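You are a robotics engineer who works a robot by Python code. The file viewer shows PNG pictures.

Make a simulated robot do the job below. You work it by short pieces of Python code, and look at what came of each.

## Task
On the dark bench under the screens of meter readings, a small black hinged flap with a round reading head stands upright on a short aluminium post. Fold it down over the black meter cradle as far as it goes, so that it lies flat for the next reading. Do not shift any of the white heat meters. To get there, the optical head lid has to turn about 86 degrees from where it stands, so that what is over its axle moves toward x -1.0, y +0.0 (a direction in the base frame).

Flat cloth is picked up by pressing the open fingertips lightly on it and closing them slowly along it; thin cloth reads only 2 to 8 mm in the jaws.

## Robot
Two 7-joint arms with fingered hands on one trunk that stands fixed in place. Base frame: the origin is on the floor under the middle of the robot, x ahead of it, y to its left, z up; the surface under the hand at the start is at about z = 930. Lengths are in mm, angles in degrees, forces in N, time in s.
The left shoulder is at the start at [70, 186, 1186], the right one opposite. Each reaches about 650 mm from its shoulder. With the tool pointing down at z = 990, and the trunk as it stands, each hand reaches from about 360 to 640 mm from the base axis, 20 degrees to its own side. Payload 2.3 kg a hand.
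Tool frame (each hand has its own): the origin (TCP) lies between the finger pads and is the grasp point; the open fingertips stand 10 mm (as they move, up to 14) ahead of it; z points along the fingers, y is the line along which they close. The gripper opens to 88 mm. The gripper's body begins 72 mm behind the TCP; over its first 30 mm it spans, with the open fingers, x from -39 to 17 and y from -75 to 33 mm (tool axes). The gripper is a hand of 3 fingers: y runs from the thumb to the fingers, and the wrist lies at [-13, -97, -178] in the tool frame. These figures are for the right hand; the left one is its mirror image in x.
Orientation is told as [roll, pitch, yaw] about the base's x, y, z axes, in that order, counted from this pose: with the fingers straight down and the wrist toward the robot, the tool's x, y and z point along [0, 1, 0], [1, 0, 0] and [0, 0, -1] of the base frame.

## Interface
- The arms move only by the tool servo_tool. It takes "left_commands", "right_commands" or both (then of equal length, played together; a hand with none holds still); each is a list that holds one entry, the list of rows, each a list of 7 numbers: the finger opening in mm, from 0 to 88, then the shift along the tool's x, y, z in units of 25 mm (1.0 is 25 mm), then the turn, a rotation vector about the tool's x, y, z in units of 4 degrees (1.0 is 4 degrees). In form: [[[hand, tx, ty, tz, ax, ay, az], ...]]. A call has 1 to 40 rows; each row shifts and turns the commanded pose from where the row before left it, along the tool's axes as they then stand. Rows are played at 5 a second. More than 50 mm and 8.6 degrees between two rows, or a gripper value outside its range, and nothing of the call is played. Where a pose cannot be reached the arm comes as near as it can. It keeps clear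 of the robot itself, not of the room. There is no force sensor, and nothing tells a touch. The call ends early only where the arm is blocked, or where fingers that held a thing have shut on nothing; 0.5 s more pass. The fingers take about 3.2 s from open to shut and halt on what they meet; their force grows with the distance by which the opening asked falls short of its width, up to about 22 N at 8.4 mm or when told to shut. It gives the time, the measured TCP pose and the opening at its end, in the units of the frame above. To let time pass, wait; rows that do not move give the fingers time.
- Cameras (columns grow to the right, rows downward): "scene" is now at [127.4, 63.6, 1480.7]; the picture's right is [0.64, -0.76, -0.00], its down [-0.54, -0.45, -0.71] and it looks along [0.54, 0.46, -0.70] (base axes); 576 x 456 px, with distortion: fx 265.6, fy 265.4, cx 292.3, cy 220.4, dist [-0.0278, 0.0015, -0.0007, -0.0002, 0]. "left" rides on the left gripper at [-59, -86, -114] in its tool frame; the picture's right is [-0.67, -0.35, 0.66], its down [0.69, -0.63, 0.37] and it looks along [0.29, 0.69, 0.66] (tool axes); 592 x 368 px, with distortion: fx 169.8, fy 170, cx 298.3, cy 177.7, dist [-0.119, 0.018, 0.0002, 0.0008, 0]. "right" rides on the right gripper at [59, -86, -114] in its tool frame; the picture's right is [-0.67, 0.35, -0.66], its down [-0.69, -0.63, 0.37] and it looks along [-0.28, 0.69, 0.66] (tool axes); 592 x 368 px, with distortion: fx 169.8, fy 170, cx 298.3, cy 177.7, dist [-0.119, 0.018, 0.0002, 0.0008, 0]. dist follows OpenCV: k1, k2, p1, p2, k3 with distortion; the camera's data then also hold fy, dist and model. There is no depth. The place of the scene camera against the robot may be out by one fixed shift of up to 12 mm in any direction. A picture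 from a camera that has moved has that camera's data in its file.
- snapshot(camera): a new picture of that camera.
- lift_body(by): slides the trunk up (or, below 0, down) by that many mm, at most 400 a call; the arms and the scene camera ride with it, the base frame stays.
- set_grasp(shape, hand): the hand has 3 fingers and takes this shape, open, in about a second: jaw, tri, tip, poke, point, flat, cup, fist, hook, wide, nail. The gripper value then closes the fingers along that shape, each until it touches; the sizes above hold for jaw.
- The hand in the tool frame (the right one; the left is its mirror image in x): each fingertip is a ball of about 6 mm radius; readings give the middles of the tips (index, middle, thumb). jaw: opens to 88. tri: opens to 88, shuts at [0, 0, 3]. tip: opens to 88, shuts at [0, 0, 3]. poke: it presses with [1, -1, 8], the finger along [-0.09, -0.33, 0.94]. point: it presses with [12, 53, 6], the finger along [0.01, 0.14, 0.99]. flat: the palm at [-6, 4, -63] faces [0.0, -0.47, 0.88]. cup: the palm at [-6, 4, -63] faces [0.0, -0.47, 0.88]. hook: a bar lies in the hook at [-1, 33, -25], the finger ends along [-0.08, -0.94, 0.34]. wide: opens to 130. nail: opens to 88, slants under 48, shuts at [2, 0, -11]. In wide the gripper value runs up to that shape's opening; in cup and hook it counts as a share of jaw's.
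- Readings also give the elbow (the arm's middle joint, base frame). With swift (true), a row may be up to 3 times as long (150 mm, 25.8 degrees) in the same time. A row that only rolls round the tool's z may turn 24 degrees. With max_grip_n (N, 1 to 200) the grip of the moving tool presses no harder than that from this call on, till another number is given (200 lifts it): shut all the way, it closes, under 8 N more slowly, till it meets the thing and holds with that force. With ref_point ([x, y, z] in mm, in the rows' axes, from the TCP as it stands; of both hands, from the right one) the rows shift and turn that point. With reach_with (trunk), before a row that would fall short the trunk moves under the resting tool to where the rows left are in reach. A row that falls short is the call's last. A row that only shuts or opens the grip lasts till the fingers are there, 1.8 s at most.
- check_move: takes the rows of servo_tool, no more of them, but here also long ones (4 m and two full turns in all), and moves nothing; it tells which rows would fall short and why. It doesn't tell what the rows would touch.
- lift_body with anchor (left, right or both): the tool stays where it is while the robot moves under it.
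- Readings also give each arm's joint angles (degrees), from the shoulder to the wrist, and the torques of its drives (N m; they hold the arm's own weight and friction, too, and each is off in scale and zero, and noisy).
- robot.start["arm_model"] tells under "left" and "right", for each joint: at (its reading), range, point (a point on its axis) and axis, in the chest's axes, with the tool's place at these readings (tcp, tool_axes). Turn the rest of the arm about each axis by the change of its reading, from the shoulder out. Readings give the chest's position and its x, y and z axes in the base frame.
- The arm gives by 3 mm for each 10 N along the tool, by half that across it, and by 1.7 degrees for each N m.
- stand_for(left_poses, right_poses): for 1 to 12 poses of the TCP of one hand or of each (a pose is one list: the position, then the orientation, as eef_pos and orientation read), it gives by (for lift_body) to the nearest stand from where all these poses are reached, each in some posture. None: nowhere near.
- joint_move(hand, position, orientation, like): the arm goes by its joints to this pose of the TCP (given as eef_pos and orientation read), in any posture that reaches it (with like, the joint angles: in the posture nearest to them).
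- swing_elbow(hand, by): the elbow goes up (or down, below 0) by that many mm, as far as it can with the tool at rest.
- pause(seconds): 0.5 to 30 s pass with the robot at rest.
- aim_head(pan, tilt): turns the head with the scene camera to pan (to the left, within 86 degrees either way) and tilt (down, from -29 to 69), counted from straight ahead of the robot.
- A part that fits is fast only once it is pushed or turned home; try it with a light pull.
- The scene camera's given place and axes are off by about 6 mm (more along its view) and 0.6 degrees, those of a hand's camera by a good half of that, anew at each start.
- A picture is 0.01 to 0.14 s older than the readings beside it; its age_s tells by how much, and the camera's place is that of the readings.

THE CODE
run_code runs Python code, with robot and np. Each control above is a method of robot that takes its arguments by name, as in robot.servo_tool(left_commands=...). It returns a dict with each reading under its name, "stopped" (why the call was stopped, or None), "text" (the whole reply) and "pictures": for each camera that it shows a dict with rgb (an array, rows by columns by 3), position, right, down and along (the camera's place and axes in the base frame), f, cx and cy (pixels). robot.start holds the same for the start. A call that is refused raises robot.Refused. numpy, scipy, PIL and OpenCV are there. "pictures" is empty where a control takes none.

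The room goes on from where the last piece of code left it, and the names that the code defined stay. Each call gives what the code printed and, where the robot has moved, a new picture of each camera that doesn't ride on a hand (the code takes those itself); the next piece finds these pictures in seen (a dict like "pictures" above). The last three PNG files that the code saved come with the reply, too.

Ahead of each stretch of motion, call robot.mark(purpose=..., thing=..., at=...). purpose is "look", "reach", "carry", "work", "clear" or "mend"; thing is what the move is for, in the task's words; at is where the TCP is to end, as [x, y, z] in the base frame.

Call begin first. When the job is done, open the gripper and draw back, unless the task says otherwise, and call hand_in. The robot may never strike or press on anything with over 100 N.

Request:
begin()

```text
The code runs in /workdir/runs/start0.
clock: 0.0
left_eef_pos: [285.4, 354.9, 1259.8]
left_orientation: [-0.1, 0.1, 0.0]
left_grip_width: 87.5
left_shape: jaw
left_fingertips: [[-5.0, 48.8, 1.5], [8.4, 49.9, 3.7], [0.2, -49.8, 0.8]]
left_joint angles: [155.8, -12.7, -89.9, 95.9, -118.5, 93.1, 96.0]
left_joint torques: [2.82, -1.69, -1.46, -2.83, 0.51, 0.0, 0.02]
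left_elbow: [164.3, 159.1, 1396.6]
right_eef_pos: [382.2, 41.5, 1259.1]
right_orientation: [-0.1, 0.2, 0.1]
right_grip_width: 87.6
right_shape: jaw
right_fingertips: [[4.9, 49.0, 2.1], [-9.0, 50.7, 3.3], [0.1, -50.3, 0.8]]
right_joint angles: [145.8, -0.8, 81.2, 68.0, 110.7, 88.9, -112.8]
right_joint torques: [4.11, 1.82, 1.31, -1.84, -0.23, -0.19, 0.06]
right_elbow: [202.0, -158.1, 1372.5]
trunk travel left (down, up): [-744.0, 96.0]
chest position: [4.1, 1.8, 1186.3]
chest axes: [[1.0, 0.0, -0.0035], [0.0, 1.0, -0.0019], [0.0035, 0.0019, 1.0]]
head pan, tilt: [40.1, 44.6]
at 0 s; pictures: scene
```

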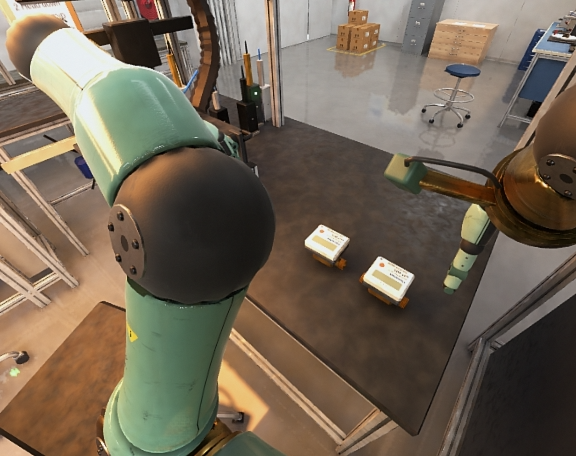

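```python
from PIL import Image
import json
print(robot.start.keys())
print(robot.start['arm_model'])
def save(p,name,s=2):
    im=Image.fromarray(p['rgb']); im=im.resize((im.width*s,im.height*s),Image.LANCZOS); im.save(name)
P={}
for c in ['scene','left','right']:
    r=robot.snapshot(camera=c); p=r['pictures'][c]; P[c]=p
    print(c,{k:v for k,v in p.items() if k!='rgb'})
    save(p,c+'.png')
```

```text
dict_keys(['stopped', 'text', 'clock', 'left_eef_pos', 'left_orientation', 'left_grip_width', 'left_shape', 'left_fingertips', 'left_joint angles', 'left_joint torques', 'left_elbow', 'right_eef_pos', 'right_orientation', 'right_grip_width', 'right_shape', 'right_fingertips', 'right_joint angles', 'right_joint torques', 'right_elbow', 'trunk travel left (down, up)', 'chest position', 'chest axes', 'head pan, tilt', 'pictures', 'arm_model'])
{'left': {'at': [155.84, -12.65, -89.88, 95.85, -118.51, 93.12, 96.0], 'range': [[-66.0, 170.0], [-23.0, 147.0], [-147.0, 147.0], [2.0, 144.0], [-164.0, 164.0], [-115.0, 115.0], [-172.0, 172.0]], 'point': [[65.8, 130.0, 0.2], [65.8, 183.7, 0.3], [93.0, 168.5, 61.5], [158.5, 155.6, 208.9], [171.2, 220.0, 237.1], [178.4, 362.5, 252.8], [211.8, 362.7, 209.1]], 'axis': [[0.0, -1.0, -0.0019], [-0.9139, -0.0008, 0.406], [-0.3962, 0.2207, -0.8912], [-0.9137, 0.0013, 0.4065], [-0.05, -0.9928, -0.1092], [-0.7906, 0.1062, -0.6031], [-0.6067, -0.0022, 0.7949]], 'slides': [False, False, False, False, False, False, False], 'tcp': [276.4, 350.3, 75.6], 'tool_axes': [[0.0, 1.0, 0.0027], [1.0, 0.0, 0.0061], [0.0061, 0.0027, -1.0]]}, 'right': {'at': [145.84, -0.84, 81.2, 67.99, 110.73, 88.93, -112.77], 'range': [[-66.0, 170.0], [-23.0, 147.0], [-147.0, 147.0], [2.0, 144.0], [-164.0, 164.0], [-115.0, 115.0], [-172.0, 172.0]], 'point': [[65.8, -134.5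, -0.3], [65.8, -188.2, -0.4], [104.1, -187.3, 56.5], [196.3, -162.4, 187.2], [228.8, -108.4, 220.7], [274.7, 23.9, 252.6], [308.0, 24.0, 208.9]], 'axis': [[0.0, -1.0, -0.0019], [0.8294, 0.0011, -0.5586], [0.5585, 0.013, 0.8294], [-0.8209, 0.1519, 0.5505], [0.3194, 0.9212, 0.2222], [-0.7333, 0.3888, -0.5578], [0.6061, 0.002, -0.7954]], 'slides': [False, False, False, False, False, False, False], 'tcp': [372.5, 37.0, 75.3], 'tool_axes': [[0.0004, 1.0, 0.0028], [1.0, -0.0004, 0.0054], [0.0054, 0.0028, -1.0]]}}
scene {'position': array([ 127.4,   63.6, 1480.7]), 'right': array([ 0.6443, -0.7647, -0.0008]), 'down': array([-0.5391, -0.4535, -0.7097]), 'along': array([ 0.5424,  0.4577, -0.7045]), 'f': 265.6, 'cx': 292.3, 'cy': 220.4, 'fy': 265.4, 'dist': array([-0.0278,  0.0015, -0.0007, -0.0002,  0.    ]), 'model': 'radial', 'age_s': 0.049}
left {'position': array([ 200.1,  296.3, 1372.5]), 'right': array([-0.3494, -0.6711, -0.6539]), 'down': array([-0.6295,  0.685 , -0.3667]), 'along': array([ 0.694 ,  0.2835, -0.6618]), 'f': 169.8, 'cx': 298.3, 'cy': 177.7, 'fy': 170.0, 'dist': array([-0.119 ,  0.018 ,  0.0002,  0.0008,  0.    ]), 'model': 'radial', 'age_s': 0.031}
right {'position': array([ 296.3,  101.2, 1373.4]), 'right': array([ 0.3489, -0.6686,  0.6567]), 'down': array([-0.6315, -0.6855, -0.3623]), 'along': array([ 0.6924, -0.2883, -0.6614]), 'f': 169.8, 'cx': 298.3, 'cy': 177.7, 'fy': 170.0, 'dist': array([-0.119 ,  0.018 ,  0.0002,  0.0008,  0.    ]), 'model': 'radial', 'age_s': 0.036}
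at 0 s; pictures: scene.png, left.png, right.png
```

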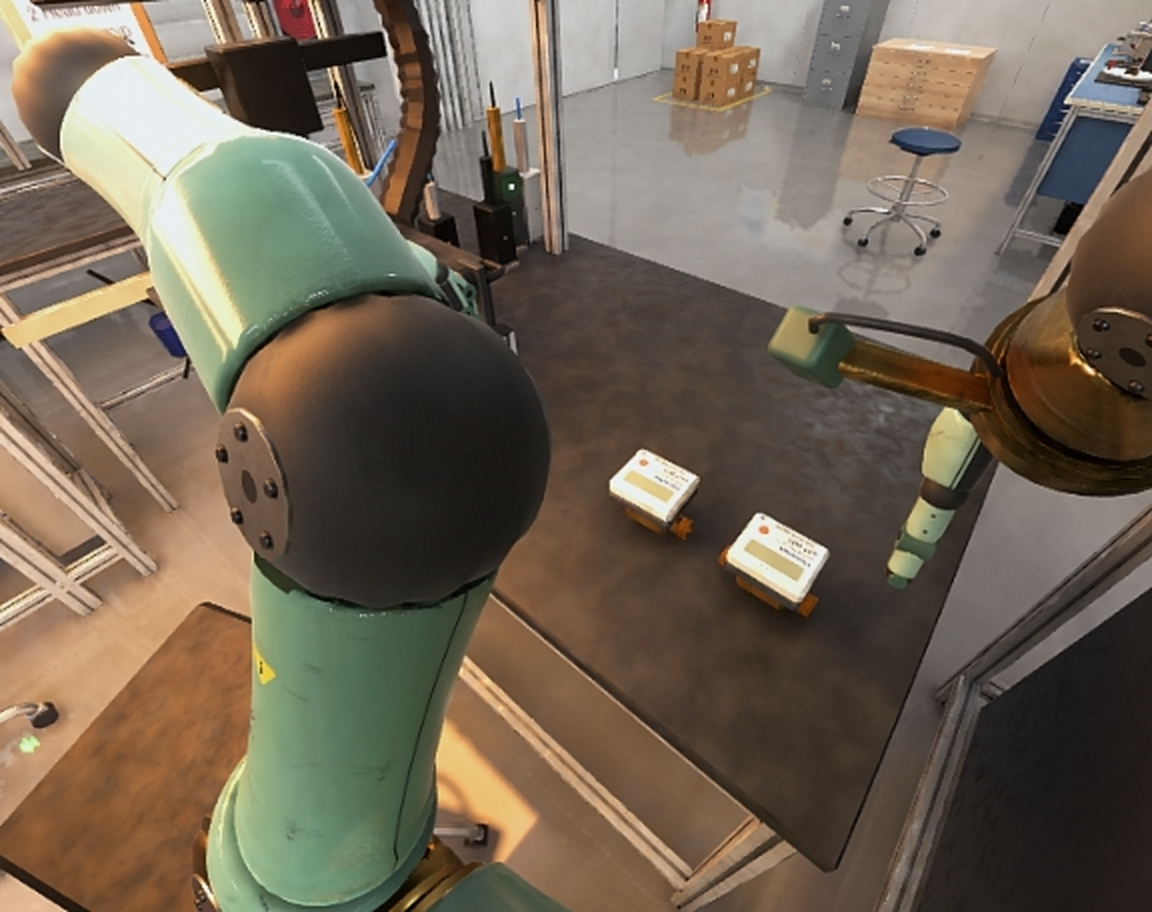

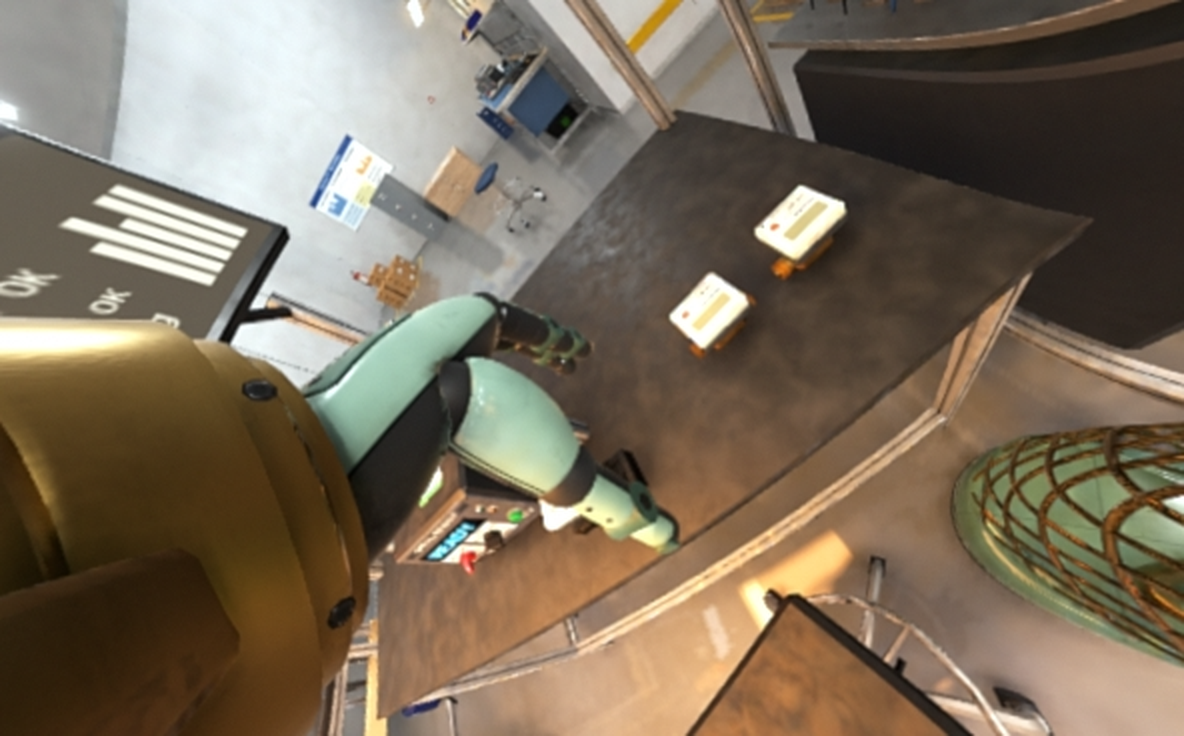

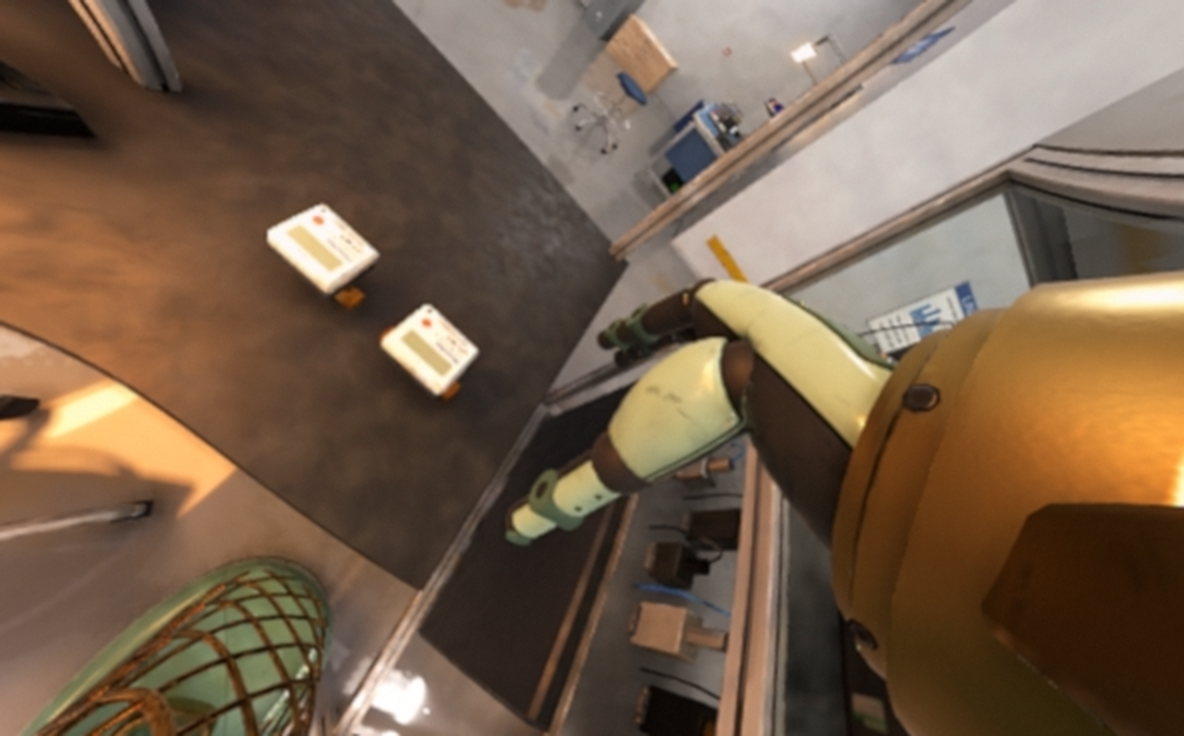

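```python
import cv2
from scipy.spatial.transform import Rotation as Rot
def ray(p,u,v):
    K=np.array([[p['f'],0,p['cx']],[0,p['fy'],p['cy']],[0,0,1.]])
    x=cv2.undistortPointsIter(np.array([[[u,v]]],float),K,np.array(p['dist']),None,None,(3,100,1e-9))[0,0]
    d=p['right']*x[0]+p['down']*x[1]+p['along']
    return np.array(p['position']),d/np.linalg.norm(d)
def onz(p,u,v,z=930):
    o,d=ray(p,u,v); return o+d*(z-o[2])/d[2]
def proj(p,X):
    X=np.atleast_2d(np.array(X,float))-p['position']
    c=np.stack([X@p['right'],X@p['down'],X@p['along']],1)
    K=np.array([[p['f'],0,p['cx']],[0,p['fy'],p['cy']],[0,0,1.]])
    return cv2.projectPoints(c,np.zeros(3),np.zeros(3),K,np.array(p['dist']))[0][:,0]
def tri(*obs):
    A=np.zeros((3,3));b=np.zeros(3);R=[]
    for p,u,v in obs:
        o,d=ray(p,u,v);M=np.eye(3)-np.outer(d,d);A+=M;b+=M@o;R.append((o,M))
    X=np.linalg.solve(A,b)
    return X,[round(float(np.linalg.norm(M@(X-o))),1) for o,M in R]
def crop(p,box,name,s=6,gamma=1.0):
    a=p['rgb'].astype(float)/255
    a=(a**gamma*255).astype(np.uint8)
    im=Image.fromarray(a).crop(box); im=im.resize((im.width*s,im.height*s),Image.BICUBIC); im.save(name)
np.set_printoptions(precision=1,suppress=True)
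for n,(u,v) in dict(cr=(312,228),cr2=(290,264),w=(278,258),ready=(228,270),c1=(545,110),c2=(338,56),c3=(190,357),al=(290,214)).items():
    print(n,onz(P['left'],u,v))
print(tri((P['left'],355,155),(P['scene'],327,241),(P['right'],161,124)))
print(tri((P['left'],400,111),(P['scene'],388,278),(P['right'],215,174)))
print(tri((P['left'],545,110),(P['scene'],418,434),(P['right'],210,294)))
crop(P['left'],(190,150,370,310),'a.png',6,0.7)
crop(P['scene'],(150,30,310,210),'b.png',6,0.7)
```

```text
cr [456.1 529.  930. ]
cr2 [405.9 661.  930. ]
w [451.2 703.8 930. ]
ready [ 566.7 1032.2  930. ]
c1 [300.9 -40.9 930. ]
c2 [1088.5  -39.5  930. ]
c3 [ 313. 1491.  930.]
al [559.9 585.9 930. ]
(array([498.3, 277.8, 997.4]), [2.0, 8.9, 7.1])
(array([502.9, 118.4, 990.2]), [0.4, 8.2, 8.3])
(array([304.8, -55.5, 911.2]), [0.4, 8.4, 8.3])
at 0 s; pictures: a.png, b.png
```

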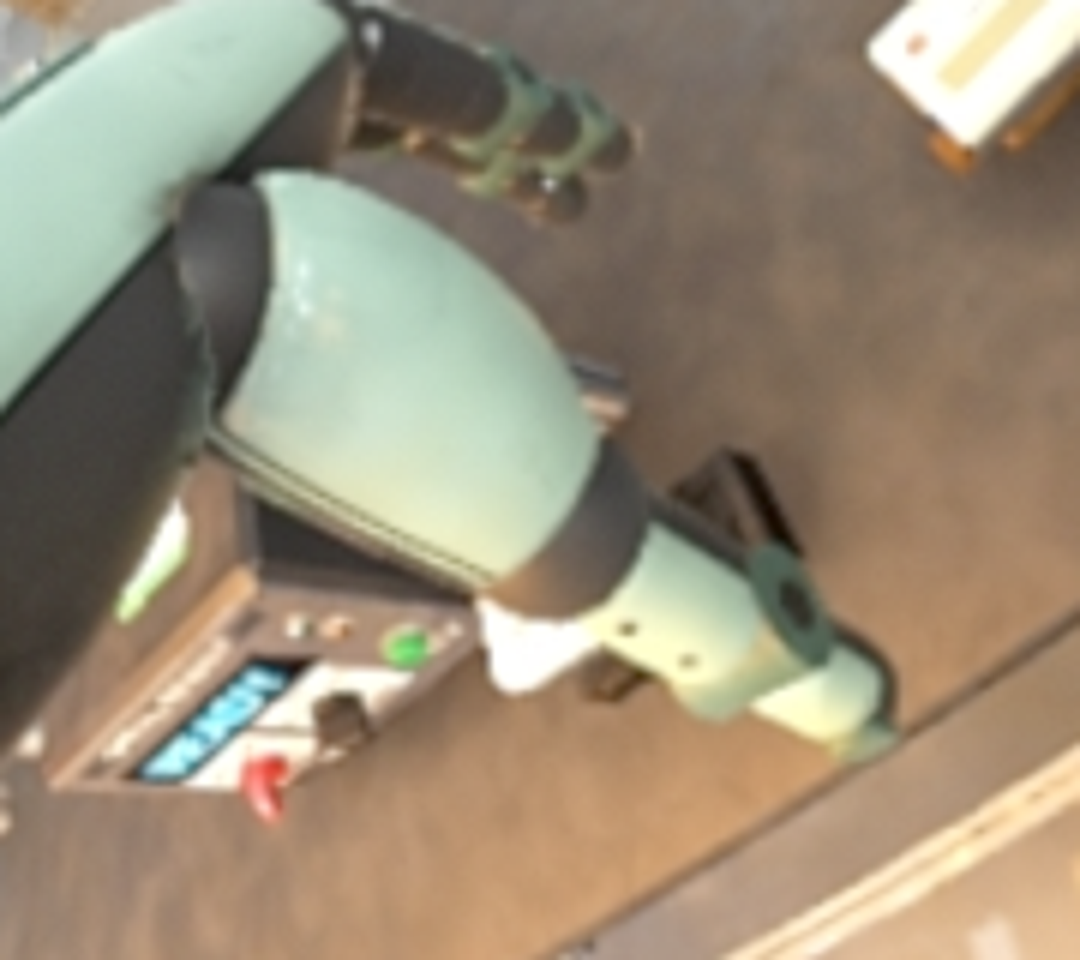

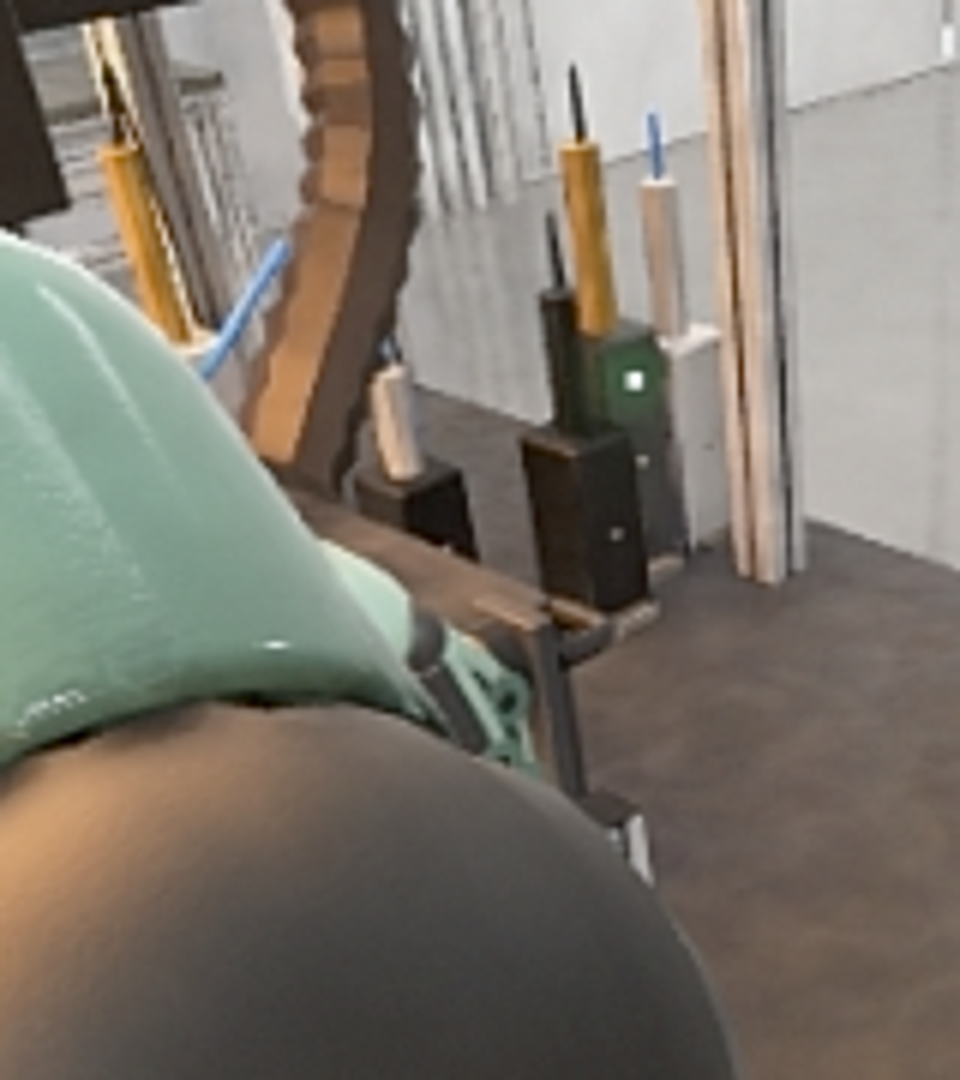

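```python
crop(P['scene'],(215,115,285,185),'b.png',14,0.6)
print(tri((P['left'],294,217),(P['scene'],259,180)))
for uv in [(253,163),(240,133),(258,177),(251,135)]:
    o,d=ray(P['scene'],*uv)
    print(uv,[o+d*(x-o[0])/d[0] for x in (500,530,560,590)])
AM=robot.start['arm_model']
def fk(side,q,chest=None,axes=None):
    m=AM[side]
    pts=[np.array(p,float) for p in m['point']]; ax=[np.array(a,float) for a in m['axis']]
    tcp=np.array(m['tcp'],float); T=np.array(m['tool_axes'],float).T
    for i in range(7):
        R=Rot.from_rotvec(ax[i]/np.linalg.norm(ax[i])*np.radians(q[i]-m['at'][i])).as_matrix()
        for j in range(i+1,7):
            pts[j]=pts[i]+R@(pts[j]-pts[i]); ax[j]=R@ax[j]
        tcp=pts[i]+R@(tcp-pts[i]); T=R@T
    c=np.array(robot.start['chest position'] if chest is None else chest); A=np.array(robot.start['chest axes'] if axes is None else axes).T
    return c+A@tcp, A@T, [c+A@p for p in pts]
print(fk('left',robot.start['left_joint angles']))
```

```text
(array([ 462.2,  483.9, 1073.7]), [29.1, 29.1])
(253, 163) [array([ 500. ,  506. , 1116.7]), array([ 530. ,  541.6, 1087.4]), array([ 560. ,  577.2, 1058.1]), array([ 590. ,  612.8, 1028.8])]
(240, 133) [array([ 500. ,  540.1, 1185.6]), array([ 530. ,  578.5, 1161.8]), array([ 560. ,  616.8, 1138. ]), array([ 590. ,  655.2, 1114.3])]
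(258, 177) [array([ 500. ,  493. , 1080.3]), array([ 530. ,  527.6, 1048. ]), array([ 560. ,  562.1, 1015.8]), array([590. , 596.7, 983.5])]
(251, 135) [array([ 500. ,  501.2, 1193.1]), array([ 530. ,  536.4, 1169.9]), array([ 560. ,  571.6, 1146.8]), array([ 590. ,  606.9, 1123.6])]
(array([ 280.8,  352.2, 1260.2]), array([[-0.,  1.,  0.],
       [ 1.,  0.,  0.],
       [ 0.,  0., -1.]]), [array([  69.9,  131.8, 1186. ]), array([  69.9,  185.5, 1186. ]), array([  97.4,  170.4, 1247.1]), array([ 163.5,  157.6, 1394.3]), array([ 176.3,  222.1, 1422.3]), array([ 183.5,  364.6, 1437.7]), array([ 216.7,  364.7, 1393.9])])
at 0 s; pictures: b.png
```

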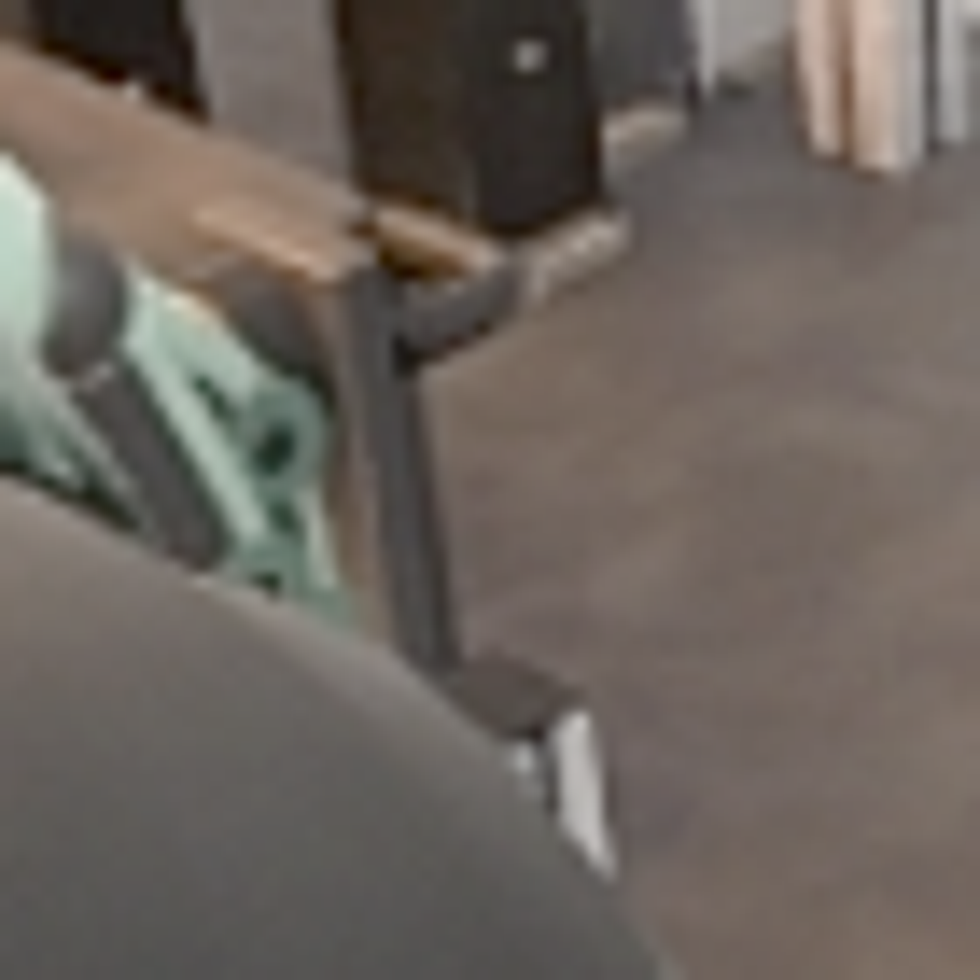

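```python
from scipy.optimize import least_squares
R0=np.array([[0,1,0],[1,0,0],[0,0,-1.]]).T
def RM(o): return Rot.from_euler('xyz',o,degrees=True).as_matrix()@R0
def EU(R): return Rot.from_matrix(R@R0.T).as_euler('xyz',degrees=True)
lo,hi=np.array(AM['left']['range']).T
def ik(pos,R,q0,chest=None,w=0.02):
    def f(q):
        t,T,_=fk('left',q,chest)
        return np.r_[t-pos,200*Rot.from_matrix(T@R.T).as_rotvec(),w*(q-q0)]
    s=least_squares(f,np.clip(q0,lo+1,hi-1),bounds=(lo,hi))
    return s.x,np.linalg.norm(s.fun[:6])
def camL(pos,R):
    p=dict(P['left']); R_s=RM(robot.start['left_orientation']); t_s=np.array(robot.start['left_eef_pos'])
    M=R@R_s.T
    p['position']=pos+M@(P['left']['position']-t_s)
    for k in('right','down','along'): p[k]=M@P['left'][k]
    return p
feat=np.array([[560,600,1145],[560,600,1050],[560,600,930],[460,600,1050],[420,530,930],[420,670,930]])
print('scene',proj(P['scene'],feat).tolist())
for pos,o in [((330,560,1190),(0,-35,35)),((320,560,1190),(0,-30,50)),((350,540,1220),(0,-35,45)),((300,540,1190),(0,-30,45))]:
    pos=np.array(pos,float);R=RM(o)
    print(pos,o)
    print(' left',proj(camL(pos,R),feat).round().tolist())
    hp=np.array([[-5,49,2],[0,-50,0],[-59,-86,-114],[13,-97,-178],[0,20,-60]])@R.T+pos
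    print(' hand in scene',proj(P['scene'],hp).round().tolist())
    for q0 in ([30,40,0,100,0,0,0],[60,60,-60,100,-60,30,60],robot.start['left_joint angles']):
        q,e=ik(pos,R,np.array(q0,float)); el=fk('left',q)[2]
        print('  ',q,round(e,1),el[3],el[5],proj(P['scene'],el[3]))
for uv in [(143,115),(0,62),(115,168),(140,156)]:
    print(uv,ray(P['left'],*uv)[1].round(3).tolist())
```

```text
scene [[243.83789907625788, 132.45342636255816], [247.92959407140853, 162.633723299638], [252.24103787922218, 194.23062398235413], [221.2523055343214, 177.94584907827576], [233.7817228400253, 227.91491548556212], [204.01740544087022, 206.92308517135254]]
[ 330.  560. 1190.] (0, -35, 35)
 left [[361.0, 140.0], [391.0, 172.0], [422.0, 207.0], [384.0, 208.0], [465.0, 264.0], [387.0, 267.0]]
 hand in scene [[178.0, 137.0], [167.0, 181.0], [163.0, 182.0], [85.0, 172.0], [157.0, 135.0]]
   [147.3  16.3 -80.9 101.6 -60.2  58.1  67.3] 0.0 [ 188.1  271.5 1363.6] [ 174.2  466.3 1280. ] [[142.6 165.5]]
   [130.   15.2 -91.2 101.6 -51.3  73.   78.4] 0.0 [ 234.2  267.5 1324.6] [ 174.2  466.4 1280. ] [[204.1 180.7]]
   [140.6  15.5 -84.9 101.6 -57.   64.1  71.5] 0.0 [ 207.6  268.7 1350.3] [ 174.2  466.4 1280.1] [[171.4 170. ]]
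[ 320.  560. 1190.] (0, -30, 50)
 left [[382.0, 111.0], [412.0, 147.0], [441.0, 186.0], [398.0, 188.0], [472.0, 251.0], [394.0, 240.0]]
 hand in scene [[169.0, 139.0], [167.0, 183.0], [180.0, 170.0], [108.0, 162.0], [155.0, 135.0]]
   [170.   15.7 -62.2 105.9 -49.8  17.   44.8] 0.1 [ 117.7  267.1 1395.7] [ 199.3  435.7 1295.5] [[ 10.6 173.7]]
   [128.1   5.7 -91.6 105.9 -56.2  56.2  90.8] 0.0 [ 246.9  231.  1325.7] [ 199.2  435.8 1295.5] [[238.4 188.3]]
   [131.6   5.7 -89.  105.9 -57.3  53.1  88.3] 0.0 [ 238.7  230.9 1335.5] [ 199.2  435.8 1295.5] [[230.1 184. ]]
[ 350.  540. 1220.] (0, -35, 45)
 left [[377.0, 149.0], [407.0, 182.0], [437.0, 218.0], [394.0, 224.0], [469.0, 288.0], [393.0, 273.0]]
 hand in scene [[184.0, 122.0], [181.0, 168.0], [193.0, 160.0], [119.0, 151.0], [169.0, 118.0]]
   [170.   12.  -59.1 106.  -48.8  19.9  44.8] 0.1 [ 119.6  252.5 1400.3] [ 212.9  420.7 1310. ] [[ 15.1 174.9]]
   [130.9   0.9 -90.1 106.  -54.1  56.4  88.7] 0.0 [ 242.6  212.  1335.5] [ 212.8  420.7 1310. ] [[247.7 190.3]]
   [132.8   0.9 -88.5 106.  -54.7  54.7  87.3] 0.0 [ 237.9  212.  1340.8] [ 212.8  420.7 1310.1] [[242.9 188. ]]
[ 300.  540. 1190.] (0, -30, 45)
 left [[367.0, 117.0], [395.0, 149.0], [423.0, 183.0], [384.0, 184.0], [452.0, 237.0], [384.0, 235.0]]
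 hand in scene [[168.0, 146.0], [162.0, 192.0], [168.0, 184.0], [87.0, 175.0], [149.0, 142.0]]
   [170.   11.1 -69.8 112.6 -63.5  28.4  55.7] 0.1 [ 116.   250.6 1401.8] [ 168.9  426.7 1295.5] [[  6.  177.2]]
   [128.7   5.7 -95.9 112.6 -56.5  67.8  85. ] 0.0 [ 244.2  231.  1329. ] [ 168.8  426.8 1295.5] [[235.8 186.9]]
   [136.6   5.2 -90.9 112.6 -59.4  60.7  80.1] 0.0 [ 224.8  229.3 1350.3] [ 168.8  426.8 1295.5] [[215.6 178.3]]
(143, 115) [0.879, 0.462, 0.117]
(0, 62) [0.789, 0.461, 0.406]
(115, 168) [0.73, 0.673, 0.118]
(140, 156) [0.79, 0.611, 0.054]
at 0 s; pictures: none, as the robot has not moved
```

```python
rng=np.random.default_rng(0)
def allik(pos,R,n=40,chest=None):
    out=[]
    for i in range(n):
        q0=rng.uniform(lo,hi); q,e=ik(pos,R,q0,chest,w=0.01)
        if e<1: out.append(q)
    return sorted(out,key=lambda q:q[0])
pos=np.array([370,560,1200.]);R=RM((0,-35,40))
print(proj(camL(pos,R),feat).round().tolist())
for q in allik(pos,R):
    el=fk('left',q)[2]; print(q,el[3],proj(P['scene'],el[3]))
```

```text
[[367.0, 149.0], [400.0, 184.0], [433.0, 221.0], [389.0, 229.0], [476.0, 297.0], [389.0, 284.0]]
[ -66.    78.2  -82.    97.3 -129.9  -60.    34.1] [  46.2  414.2 1178.9] [[ 40.8 297.9]]
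[ -32.8   77.5 -107.8   97.3   46.6   65.6 -151.5] [  60.7  413.7 1158.6] [[ 62.8 298.4]]
[ -32.1   77.5 -108.4   97.3 -133.5  -65.7   28.4] [  61.1  413.6 1158.3] [[ 63.3 298.3]]
[  3.6 147.  132.5  97.3 164.   -9.7 169. ] [  73.8  324.4 1369.3] [[-58.3 204.6]]
[  3.6 147.  132.5  97.3 164.   -9.7 169. ] [  73.8  324.4 1369.3] [[-58.3 204.6]]
[  3.6 147.  132.5  97.3 164.   -9.7 169. ] [  73.8  324.4 1369.3] [[-58.3 204.6]]
[  3.6 147.  132.5  97.3 164.   -9.7 169. ] [  73.8  324.4 1369.3] [[-58.4 204.6]]
[  3.6 147.  132.5  97.3 164.   -9.7 169. ] [  73.8  324.4 1369.3] [[-58.4 204.6]]
[  3.7 147.  132.6  97.3 -14.9   9.7 -12.1] [  73.7  324.4 1369.3] [[-58.6 204.6]]
[  3.7 147.  132.6  97.3 -14.7   9.7 -12.3] [  73.7  324.4 1369.3] [[-58.7 204.7]]
[  6.  145.2 133.8  97.3  -0.2   9.3 -29.3] [  67.1  329.8 1365.1] [[-66.4 210.8]]
[   9.9  142.1  135.7   97.4 -157.   -10.3  123.2] [  56.9  338.8 1357. ] [[-76.1 221.5]]
[ 14.3 138.4 137.6  97.3  41.1  13.2 -79.6] [  46.5  349.  1346.1] [[-82.  233.4]]
[  27.8  127.6  141.4   97.4 -122.4  -25.1   70. ] [  26.   375.6 1307.8] [[-72.7 263.1]]
[  32.5   58.3 -141.8   97.3 -152.4  -84.4    3.2] [ 143.3  387.6 1104.4] [[144.6 289.7]]
[  36.4  121.5  141.8   97.4 -121.1  -32.3   60.8] [  20.8  388.2 1283.1] [[-56.  275.5]]
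[  71.5  106.6  128.7   97.3   54.7   50.5 -137.1] [  28.9  410.  1214.8] [[  4.6 294.4]]
[  76.5   24.6 -125.5   97.3  -13.9   90.7  134.1] [ 267.8  297.7 1152.4] [[235.9 253.1]]
[  94.2  103.1  113.1   97.3   52.1   56.3 -142.5] [  38.3  413.2 1192.7] [[ 26.5 297. ]]
[  99.1  102.6  109.5   97.3   51.5   57.3 -143.4] [  40.2  413.6 1189. ] [[ 30.3 297.3]]
[ 108.1  102.1  102.6   97.3   50.6   59.  -145. ] [  43.8  414.  1182.7] [[ 36.8 297.8]]
[ 113.8  101.8   98.1   97.3 -129.9  -60.    34.1] [  46.1  414.2 1179. ] [[ 40.7 297.9]]
[120.    9.1 -93.3  97.3 -46.6  65.6  92.4] [ 261.8  244.5 1298.3] [[244.2 197.1]]
[132.4   9.5 -83.5  97.3 -52.5  55.5  82.5] [ 235.4  245.7 1333.9] [[217.3 180.8]]
[ 136.7  101.9   80.2   97.3   47.8   63.8 -149.7] [  55.6  414.1 1165. ] [[ 55.6 298.4]]
[142.4  11.3 -75.8  97.3 -56.1  46.7  74.5] [ 208.5  252.1 1357.1] [[180.7 170. ]]
[ 164.7   20.3  -59.3   97.3  122.3  -25.5 -128.6] [ 136.   283.3 1383.4] [[ 49.9 167.7]]
[ 167.1  104.7   57.7   97.3   43.7   69.5 -155.7] [  73.2  411.8 1145. ] [[ 78.6 298. ]]
[170.   23.4 -55.7  97.3 -54.4  20.2  42.4] [ 117.8  293.8 1383.2] [[ 14.4 174.4]]
at 0 s; pictures: none, as the robot has not moved
```

```python
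pos=np.array([375,550,1205.]);o=(0,-35,40);R=RM(o)
q,e=ik(pos,R,np.array([162,18,-60,97,-57,28,55.]),w=0.05)
q0=np.array(robot.start['left_joint angles'])
print(q,e)
for t in np.linspace(0,1,6):
    a=fk('left',q0+(q-q0)*t); print(a[0],a[2][3])
robot.mark(purpose='reach',thing='optical head flap',at=pos.tolist())
r=robot.joint_move(hand='left',position=pos.tolist(),orientation=list(o),like=q.tolist())
print(r['text'])
P1={c:robot.snapshot(camera=c)['pictures'][c] for c in ['scene','left']}
save(P1['left'],'left.png'); crop(P1['scene'],(170,100,310,250),'b.png',7,0.7)
```

```text
[162.2  16.5 -60.2  98.9 -57.3  27.   55.1] 0.0026052961169366847
[ 280.8  352.2 1260.2] [ 163.5  157.6 1394.3]
[ 326.8  395.9 1259.1] [ 161.6  180.8 1396.9]
[ 361.   439.6 1261.1] [ 158.9  203.8 1397.3]
[ 379.5  483.5 1257.7] [ 155.3  226.4 1395.6]
[ 382.7  523.2 1240.4] [ 151.   248.3 1391.9]
[ 375.  550. 1205.] [ 146.3  269.4 1386.1]
clock: 1.8
left_eef_pos: [376.3, 551.5, 1204.4]
left_orientation: [0.0, -35.0, 40.1]
left_grip_width: 87.9
left_shape: jaw
left_fingertips: [[-5.0, 48.8, 1.5], [8.4, 49.9, 3.7], [0.2, -49.8, 0.8]]
left_joint angles: [162.4, 15.3, -60.8, 100.3, -56.4, 27.9, 54.6]
left_joint torques: [2.58, -5.34, -0.37, -4.02, 0.23, 0.45, 0.02]
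left_elbow: [148.2, 267.1, 1389.2]
right_eef_pos: [382.4, 41.6, 1259.5]
right_orientation: [-0.1, 0.2, 0.1]
right_grip_width: 87.6
right_shape: jaw
right_fingertips: [[4.9, 49.0, 2.1], [-9.0, 50.7, 3.3], [0.1, -50.3, 0.8]]
right_joint angles: [145.9, -0.5, 81.2, 68.2, 110.8, 89.0, -112.9]
right_joint torques: [3.61, 1.67, 1.08, -1.74, -0.24, -0.23, 0.06]
right_elbow: [201.3, -160.7, 1372.7]
trunk travel left (down, up): [-744.0, 96.0]
chest position: [5.0, 2.5, 1186.3]
chest axes: [[1.0, 0.0, -0.0036], [0.0, 1.0, -0.0031], [0.0036, 0.0031, 1.0]]
head pan, tilt: [40.1, 44.6]
at 2 s; pictures: scene, left.png, b.png
```

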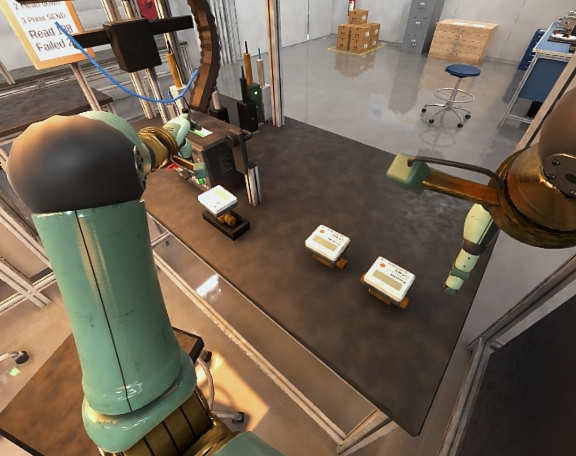

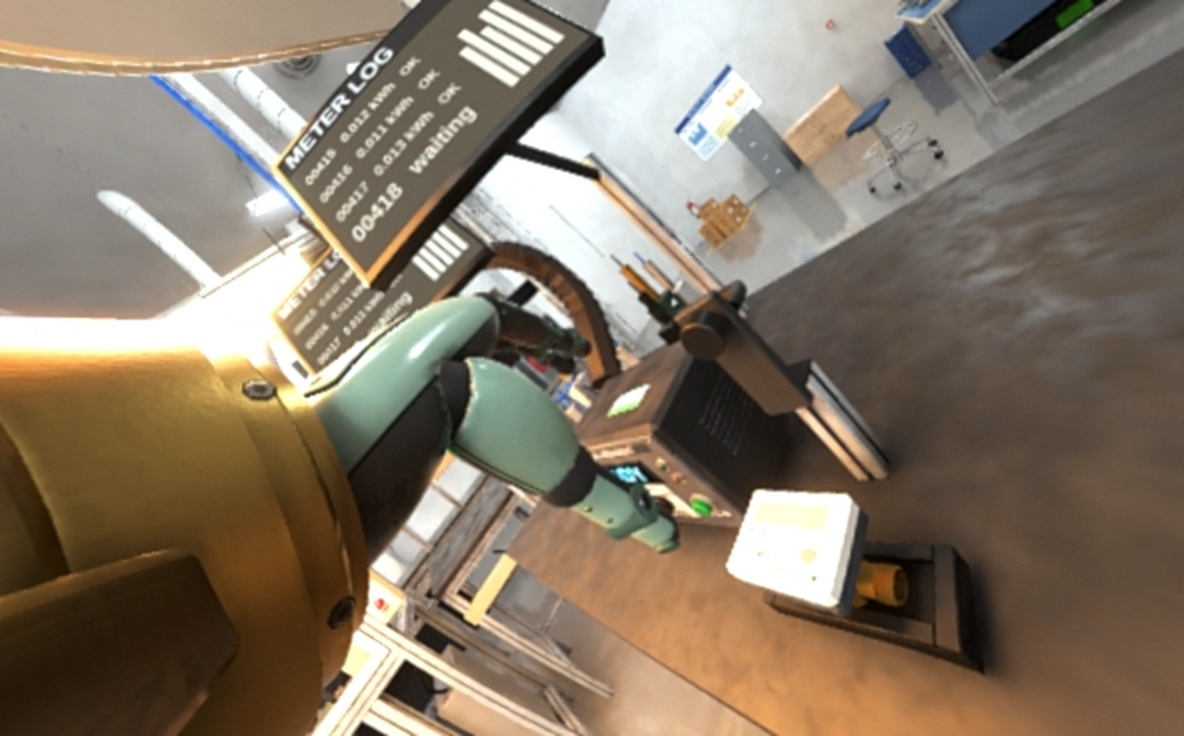

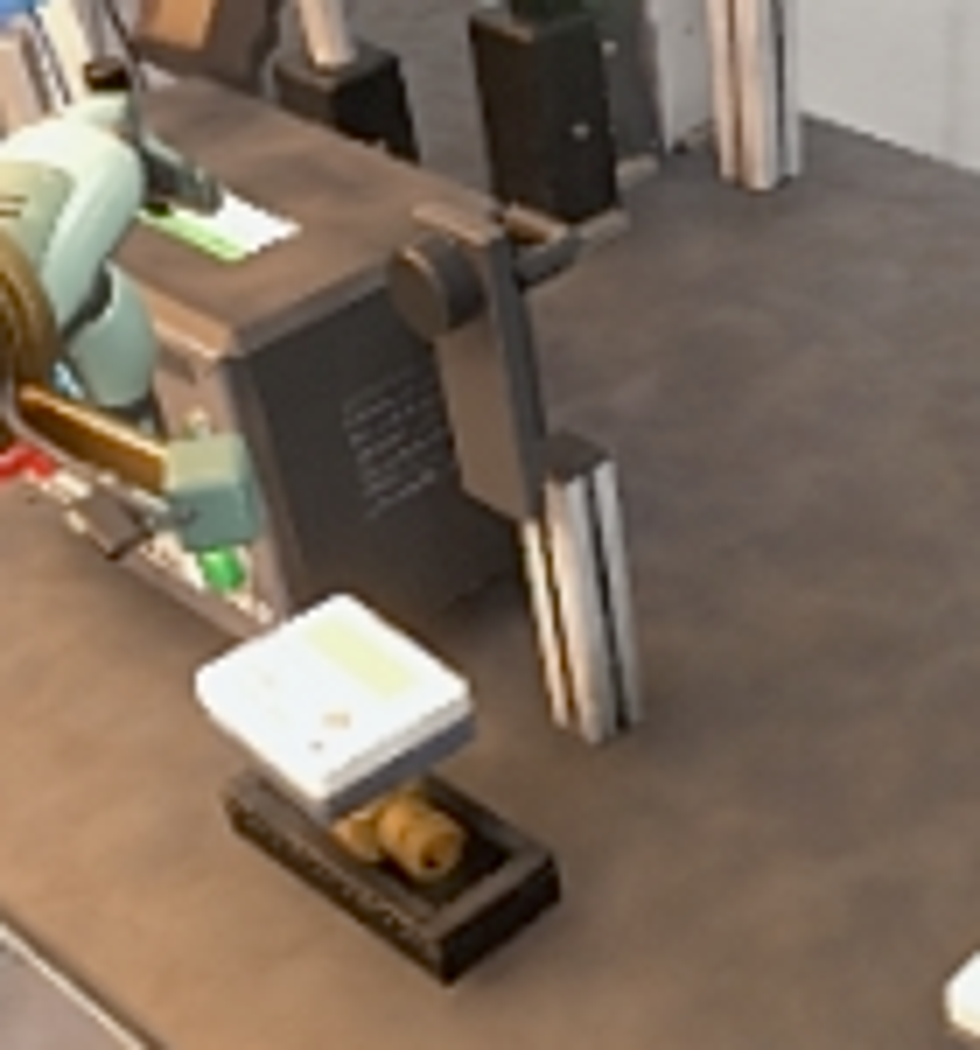

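```python
def avg(c,n=6):
    ps=[robot.snapshot(camera=c)['pictures'][c] for i in range(n)]
    p=dict(ps[-1]); p['rgb']=np.mean([x['rgb'] for x in ps],0).round().astype(np.uint8); return p
P1={c:avg(c) for c in ['scene','left']}
for c in P1: print({k:v for k,v in P1[c].items() if k!='rgb'})
crop(P1['left'],(330,130,460,250),'a.png',9,0.6)
crop(P1['scene'],(215,120,275,215),'b.png',12,0.6)
crop(P1['left'],(332,134,392,194),'c.png',16,0.55)
```

```text
{'position': array([ 127.5,   65.4, 1480.6]), 'right': array([ 0.6, -0.8,  0. ]), 'down': array([-0.5, -0.5, -0.7]), 'along': array([ 0.5,  0.5, -0.7]), 'f': 265.6, 'cx': 292.3, 'cy': 220.4, 'fy': 265.4, 'dist': array([-0.,  0., -0., -0.,  0.]), 'model': 'radial', 'age_s': 0.044}
{'position': array([ 312.7,  418.3, 1247.6]), 'right': array([ 0.5, -0.5, -0.7]), 'down': array([-0.7,  0.3, -0.7]), 'along': array([ 0.5,  0.8, -0.1]), 'f': 169.8, 'cx': 298.3, 'cy': 177.7, 'fy': 170.0, 'dist': array([-0.1,  0. ,  0. ,  0. ,  0. ]), 'model': 'radial', 'age_s': 0.026}
at 2 s; pictures: a.png, b.png, c.png
```

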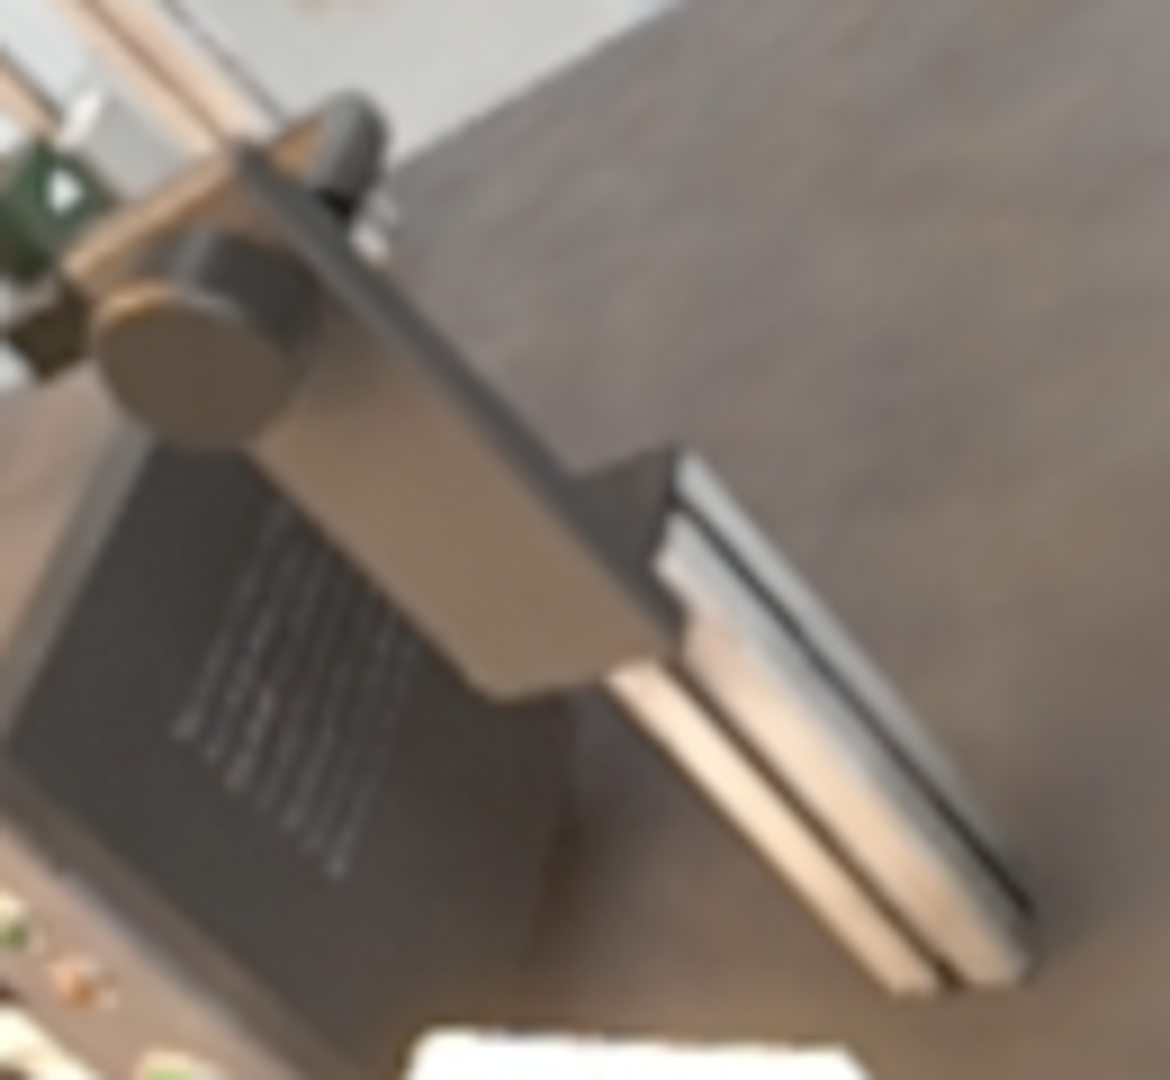

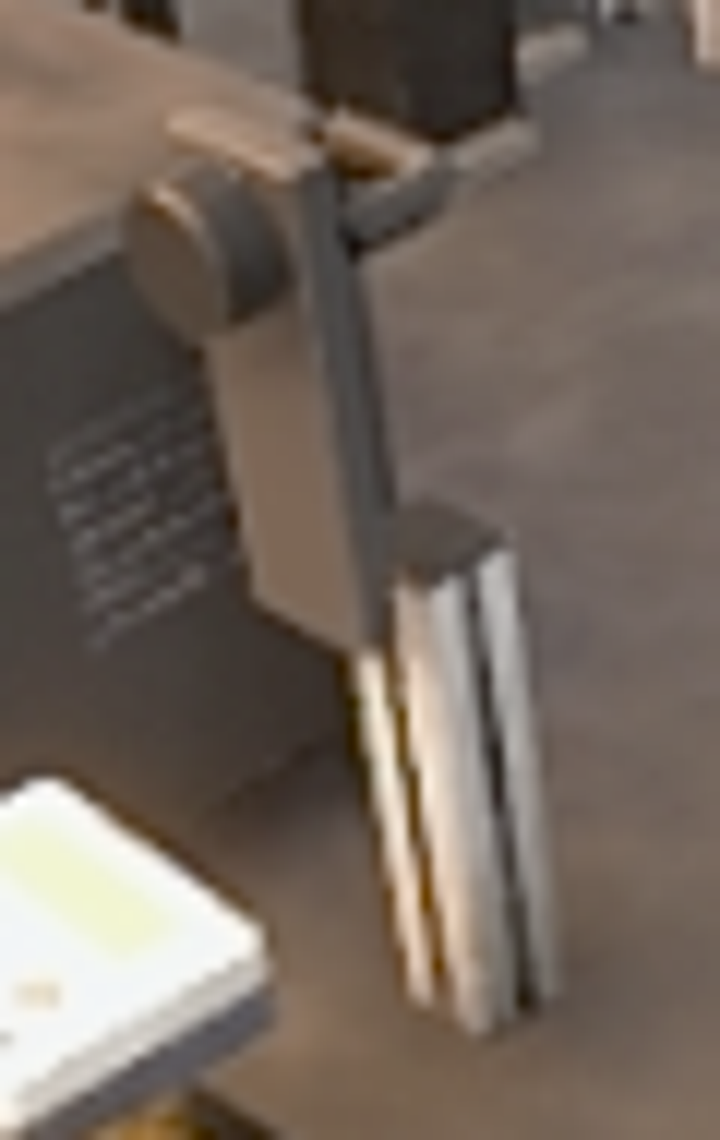

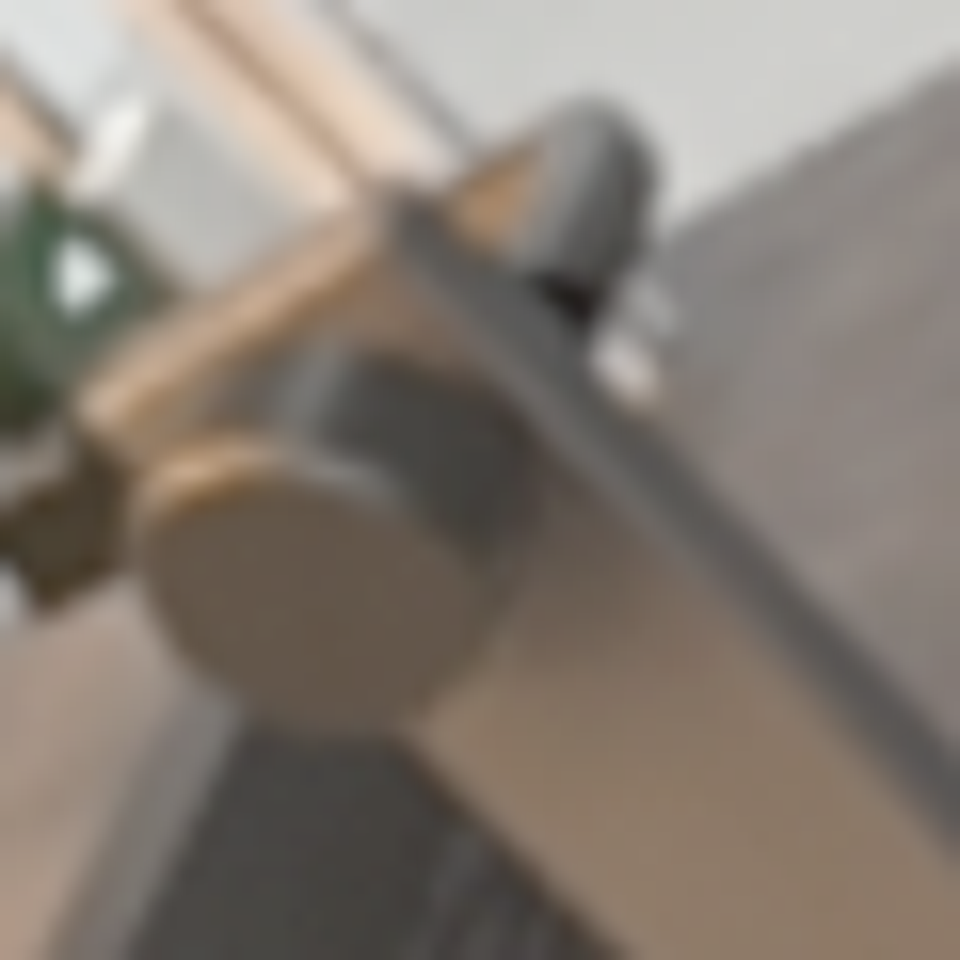

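```python
def cp(off,s): return lambda X,Y:(off[0]+(X+.5)/s-.5,off[1]+(Y+.5)/s-.5)
La=cp((330,130),9); Sb=cp((215,120),12)
obs={'ftfr':(La(238,172),Sb(297,180)),'ftfl':(La(68,277),Sb(168,125)),'ftrr':(La(250,140),Sb(328,160)),
'fbfr':(La(668,652),Sb(360,652)),'fbfl':(La(495,702),Sb(255,598)),'ptrr':(La(685,450),Sb(512,545)),'ptfr':(La(655,560),Sb(430,587)),
'pbfr':(La(1015,985),Sb(480,1035)),'pbfl':(La(895,995),Sb(412,1000)),'head':(La(195,368),Sb(178,262))}
for k,(a,b) in obs.items(): print(k,tri((P1['left'],*a),(P1['scene'],*b)))
for k in('pbfr','pbfl'): print(k,onz(P1['left'],*obs[k][0]),onz(P1['scene'],*obs[k][1]))
crop(P1['left'],(355,225,505,345),'a.png',8,0.6)
crop(P1['scene'],(190,175,265,250),'b.png',12,0.6)
crop(P['left'],(260,200,340,280),'c.png',12,0.6)
```

```text
ftfr (array([ 505.1,  556.7, 1178.7]), [5.4, 5.4])
ftfl (array([ 497.3,  588.2, 1182.9]), [5.8, 5.8])
ftrr (array([ 515. ,  558.2, 1178.8]), [5.4, 5.4])
fbfr (array([ 529.3,  583.8, 1038.3]), [3.9, 3.9])
fbfl (array([ 536.9,  633.1, 1028.7]), [4.1, 4.1])
ptrr (array([ 576.9,  580.2, 1047.3]), [4.8, 4.8])
ptfr (array([ 560.4,  593.1, 1036.3]), [3.4, 3.4])
pbfr (array([556.1, 592.6, 886. ]), [0.2, 0.2])
pbfl (array([560.7, 626.1, 877.7]), [0.3, 0.3])
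head (array([ 484.8,  573.1, 1162.8]), [4.9, 4.9])
pbfr [526.3 571.4 930. ] [524.6 553.7 930. ]
pbfl [526.  596.8 930. ] [522.7 577.3 930. ]
at 2 s; pictures: a.png, b.png, c.png
```

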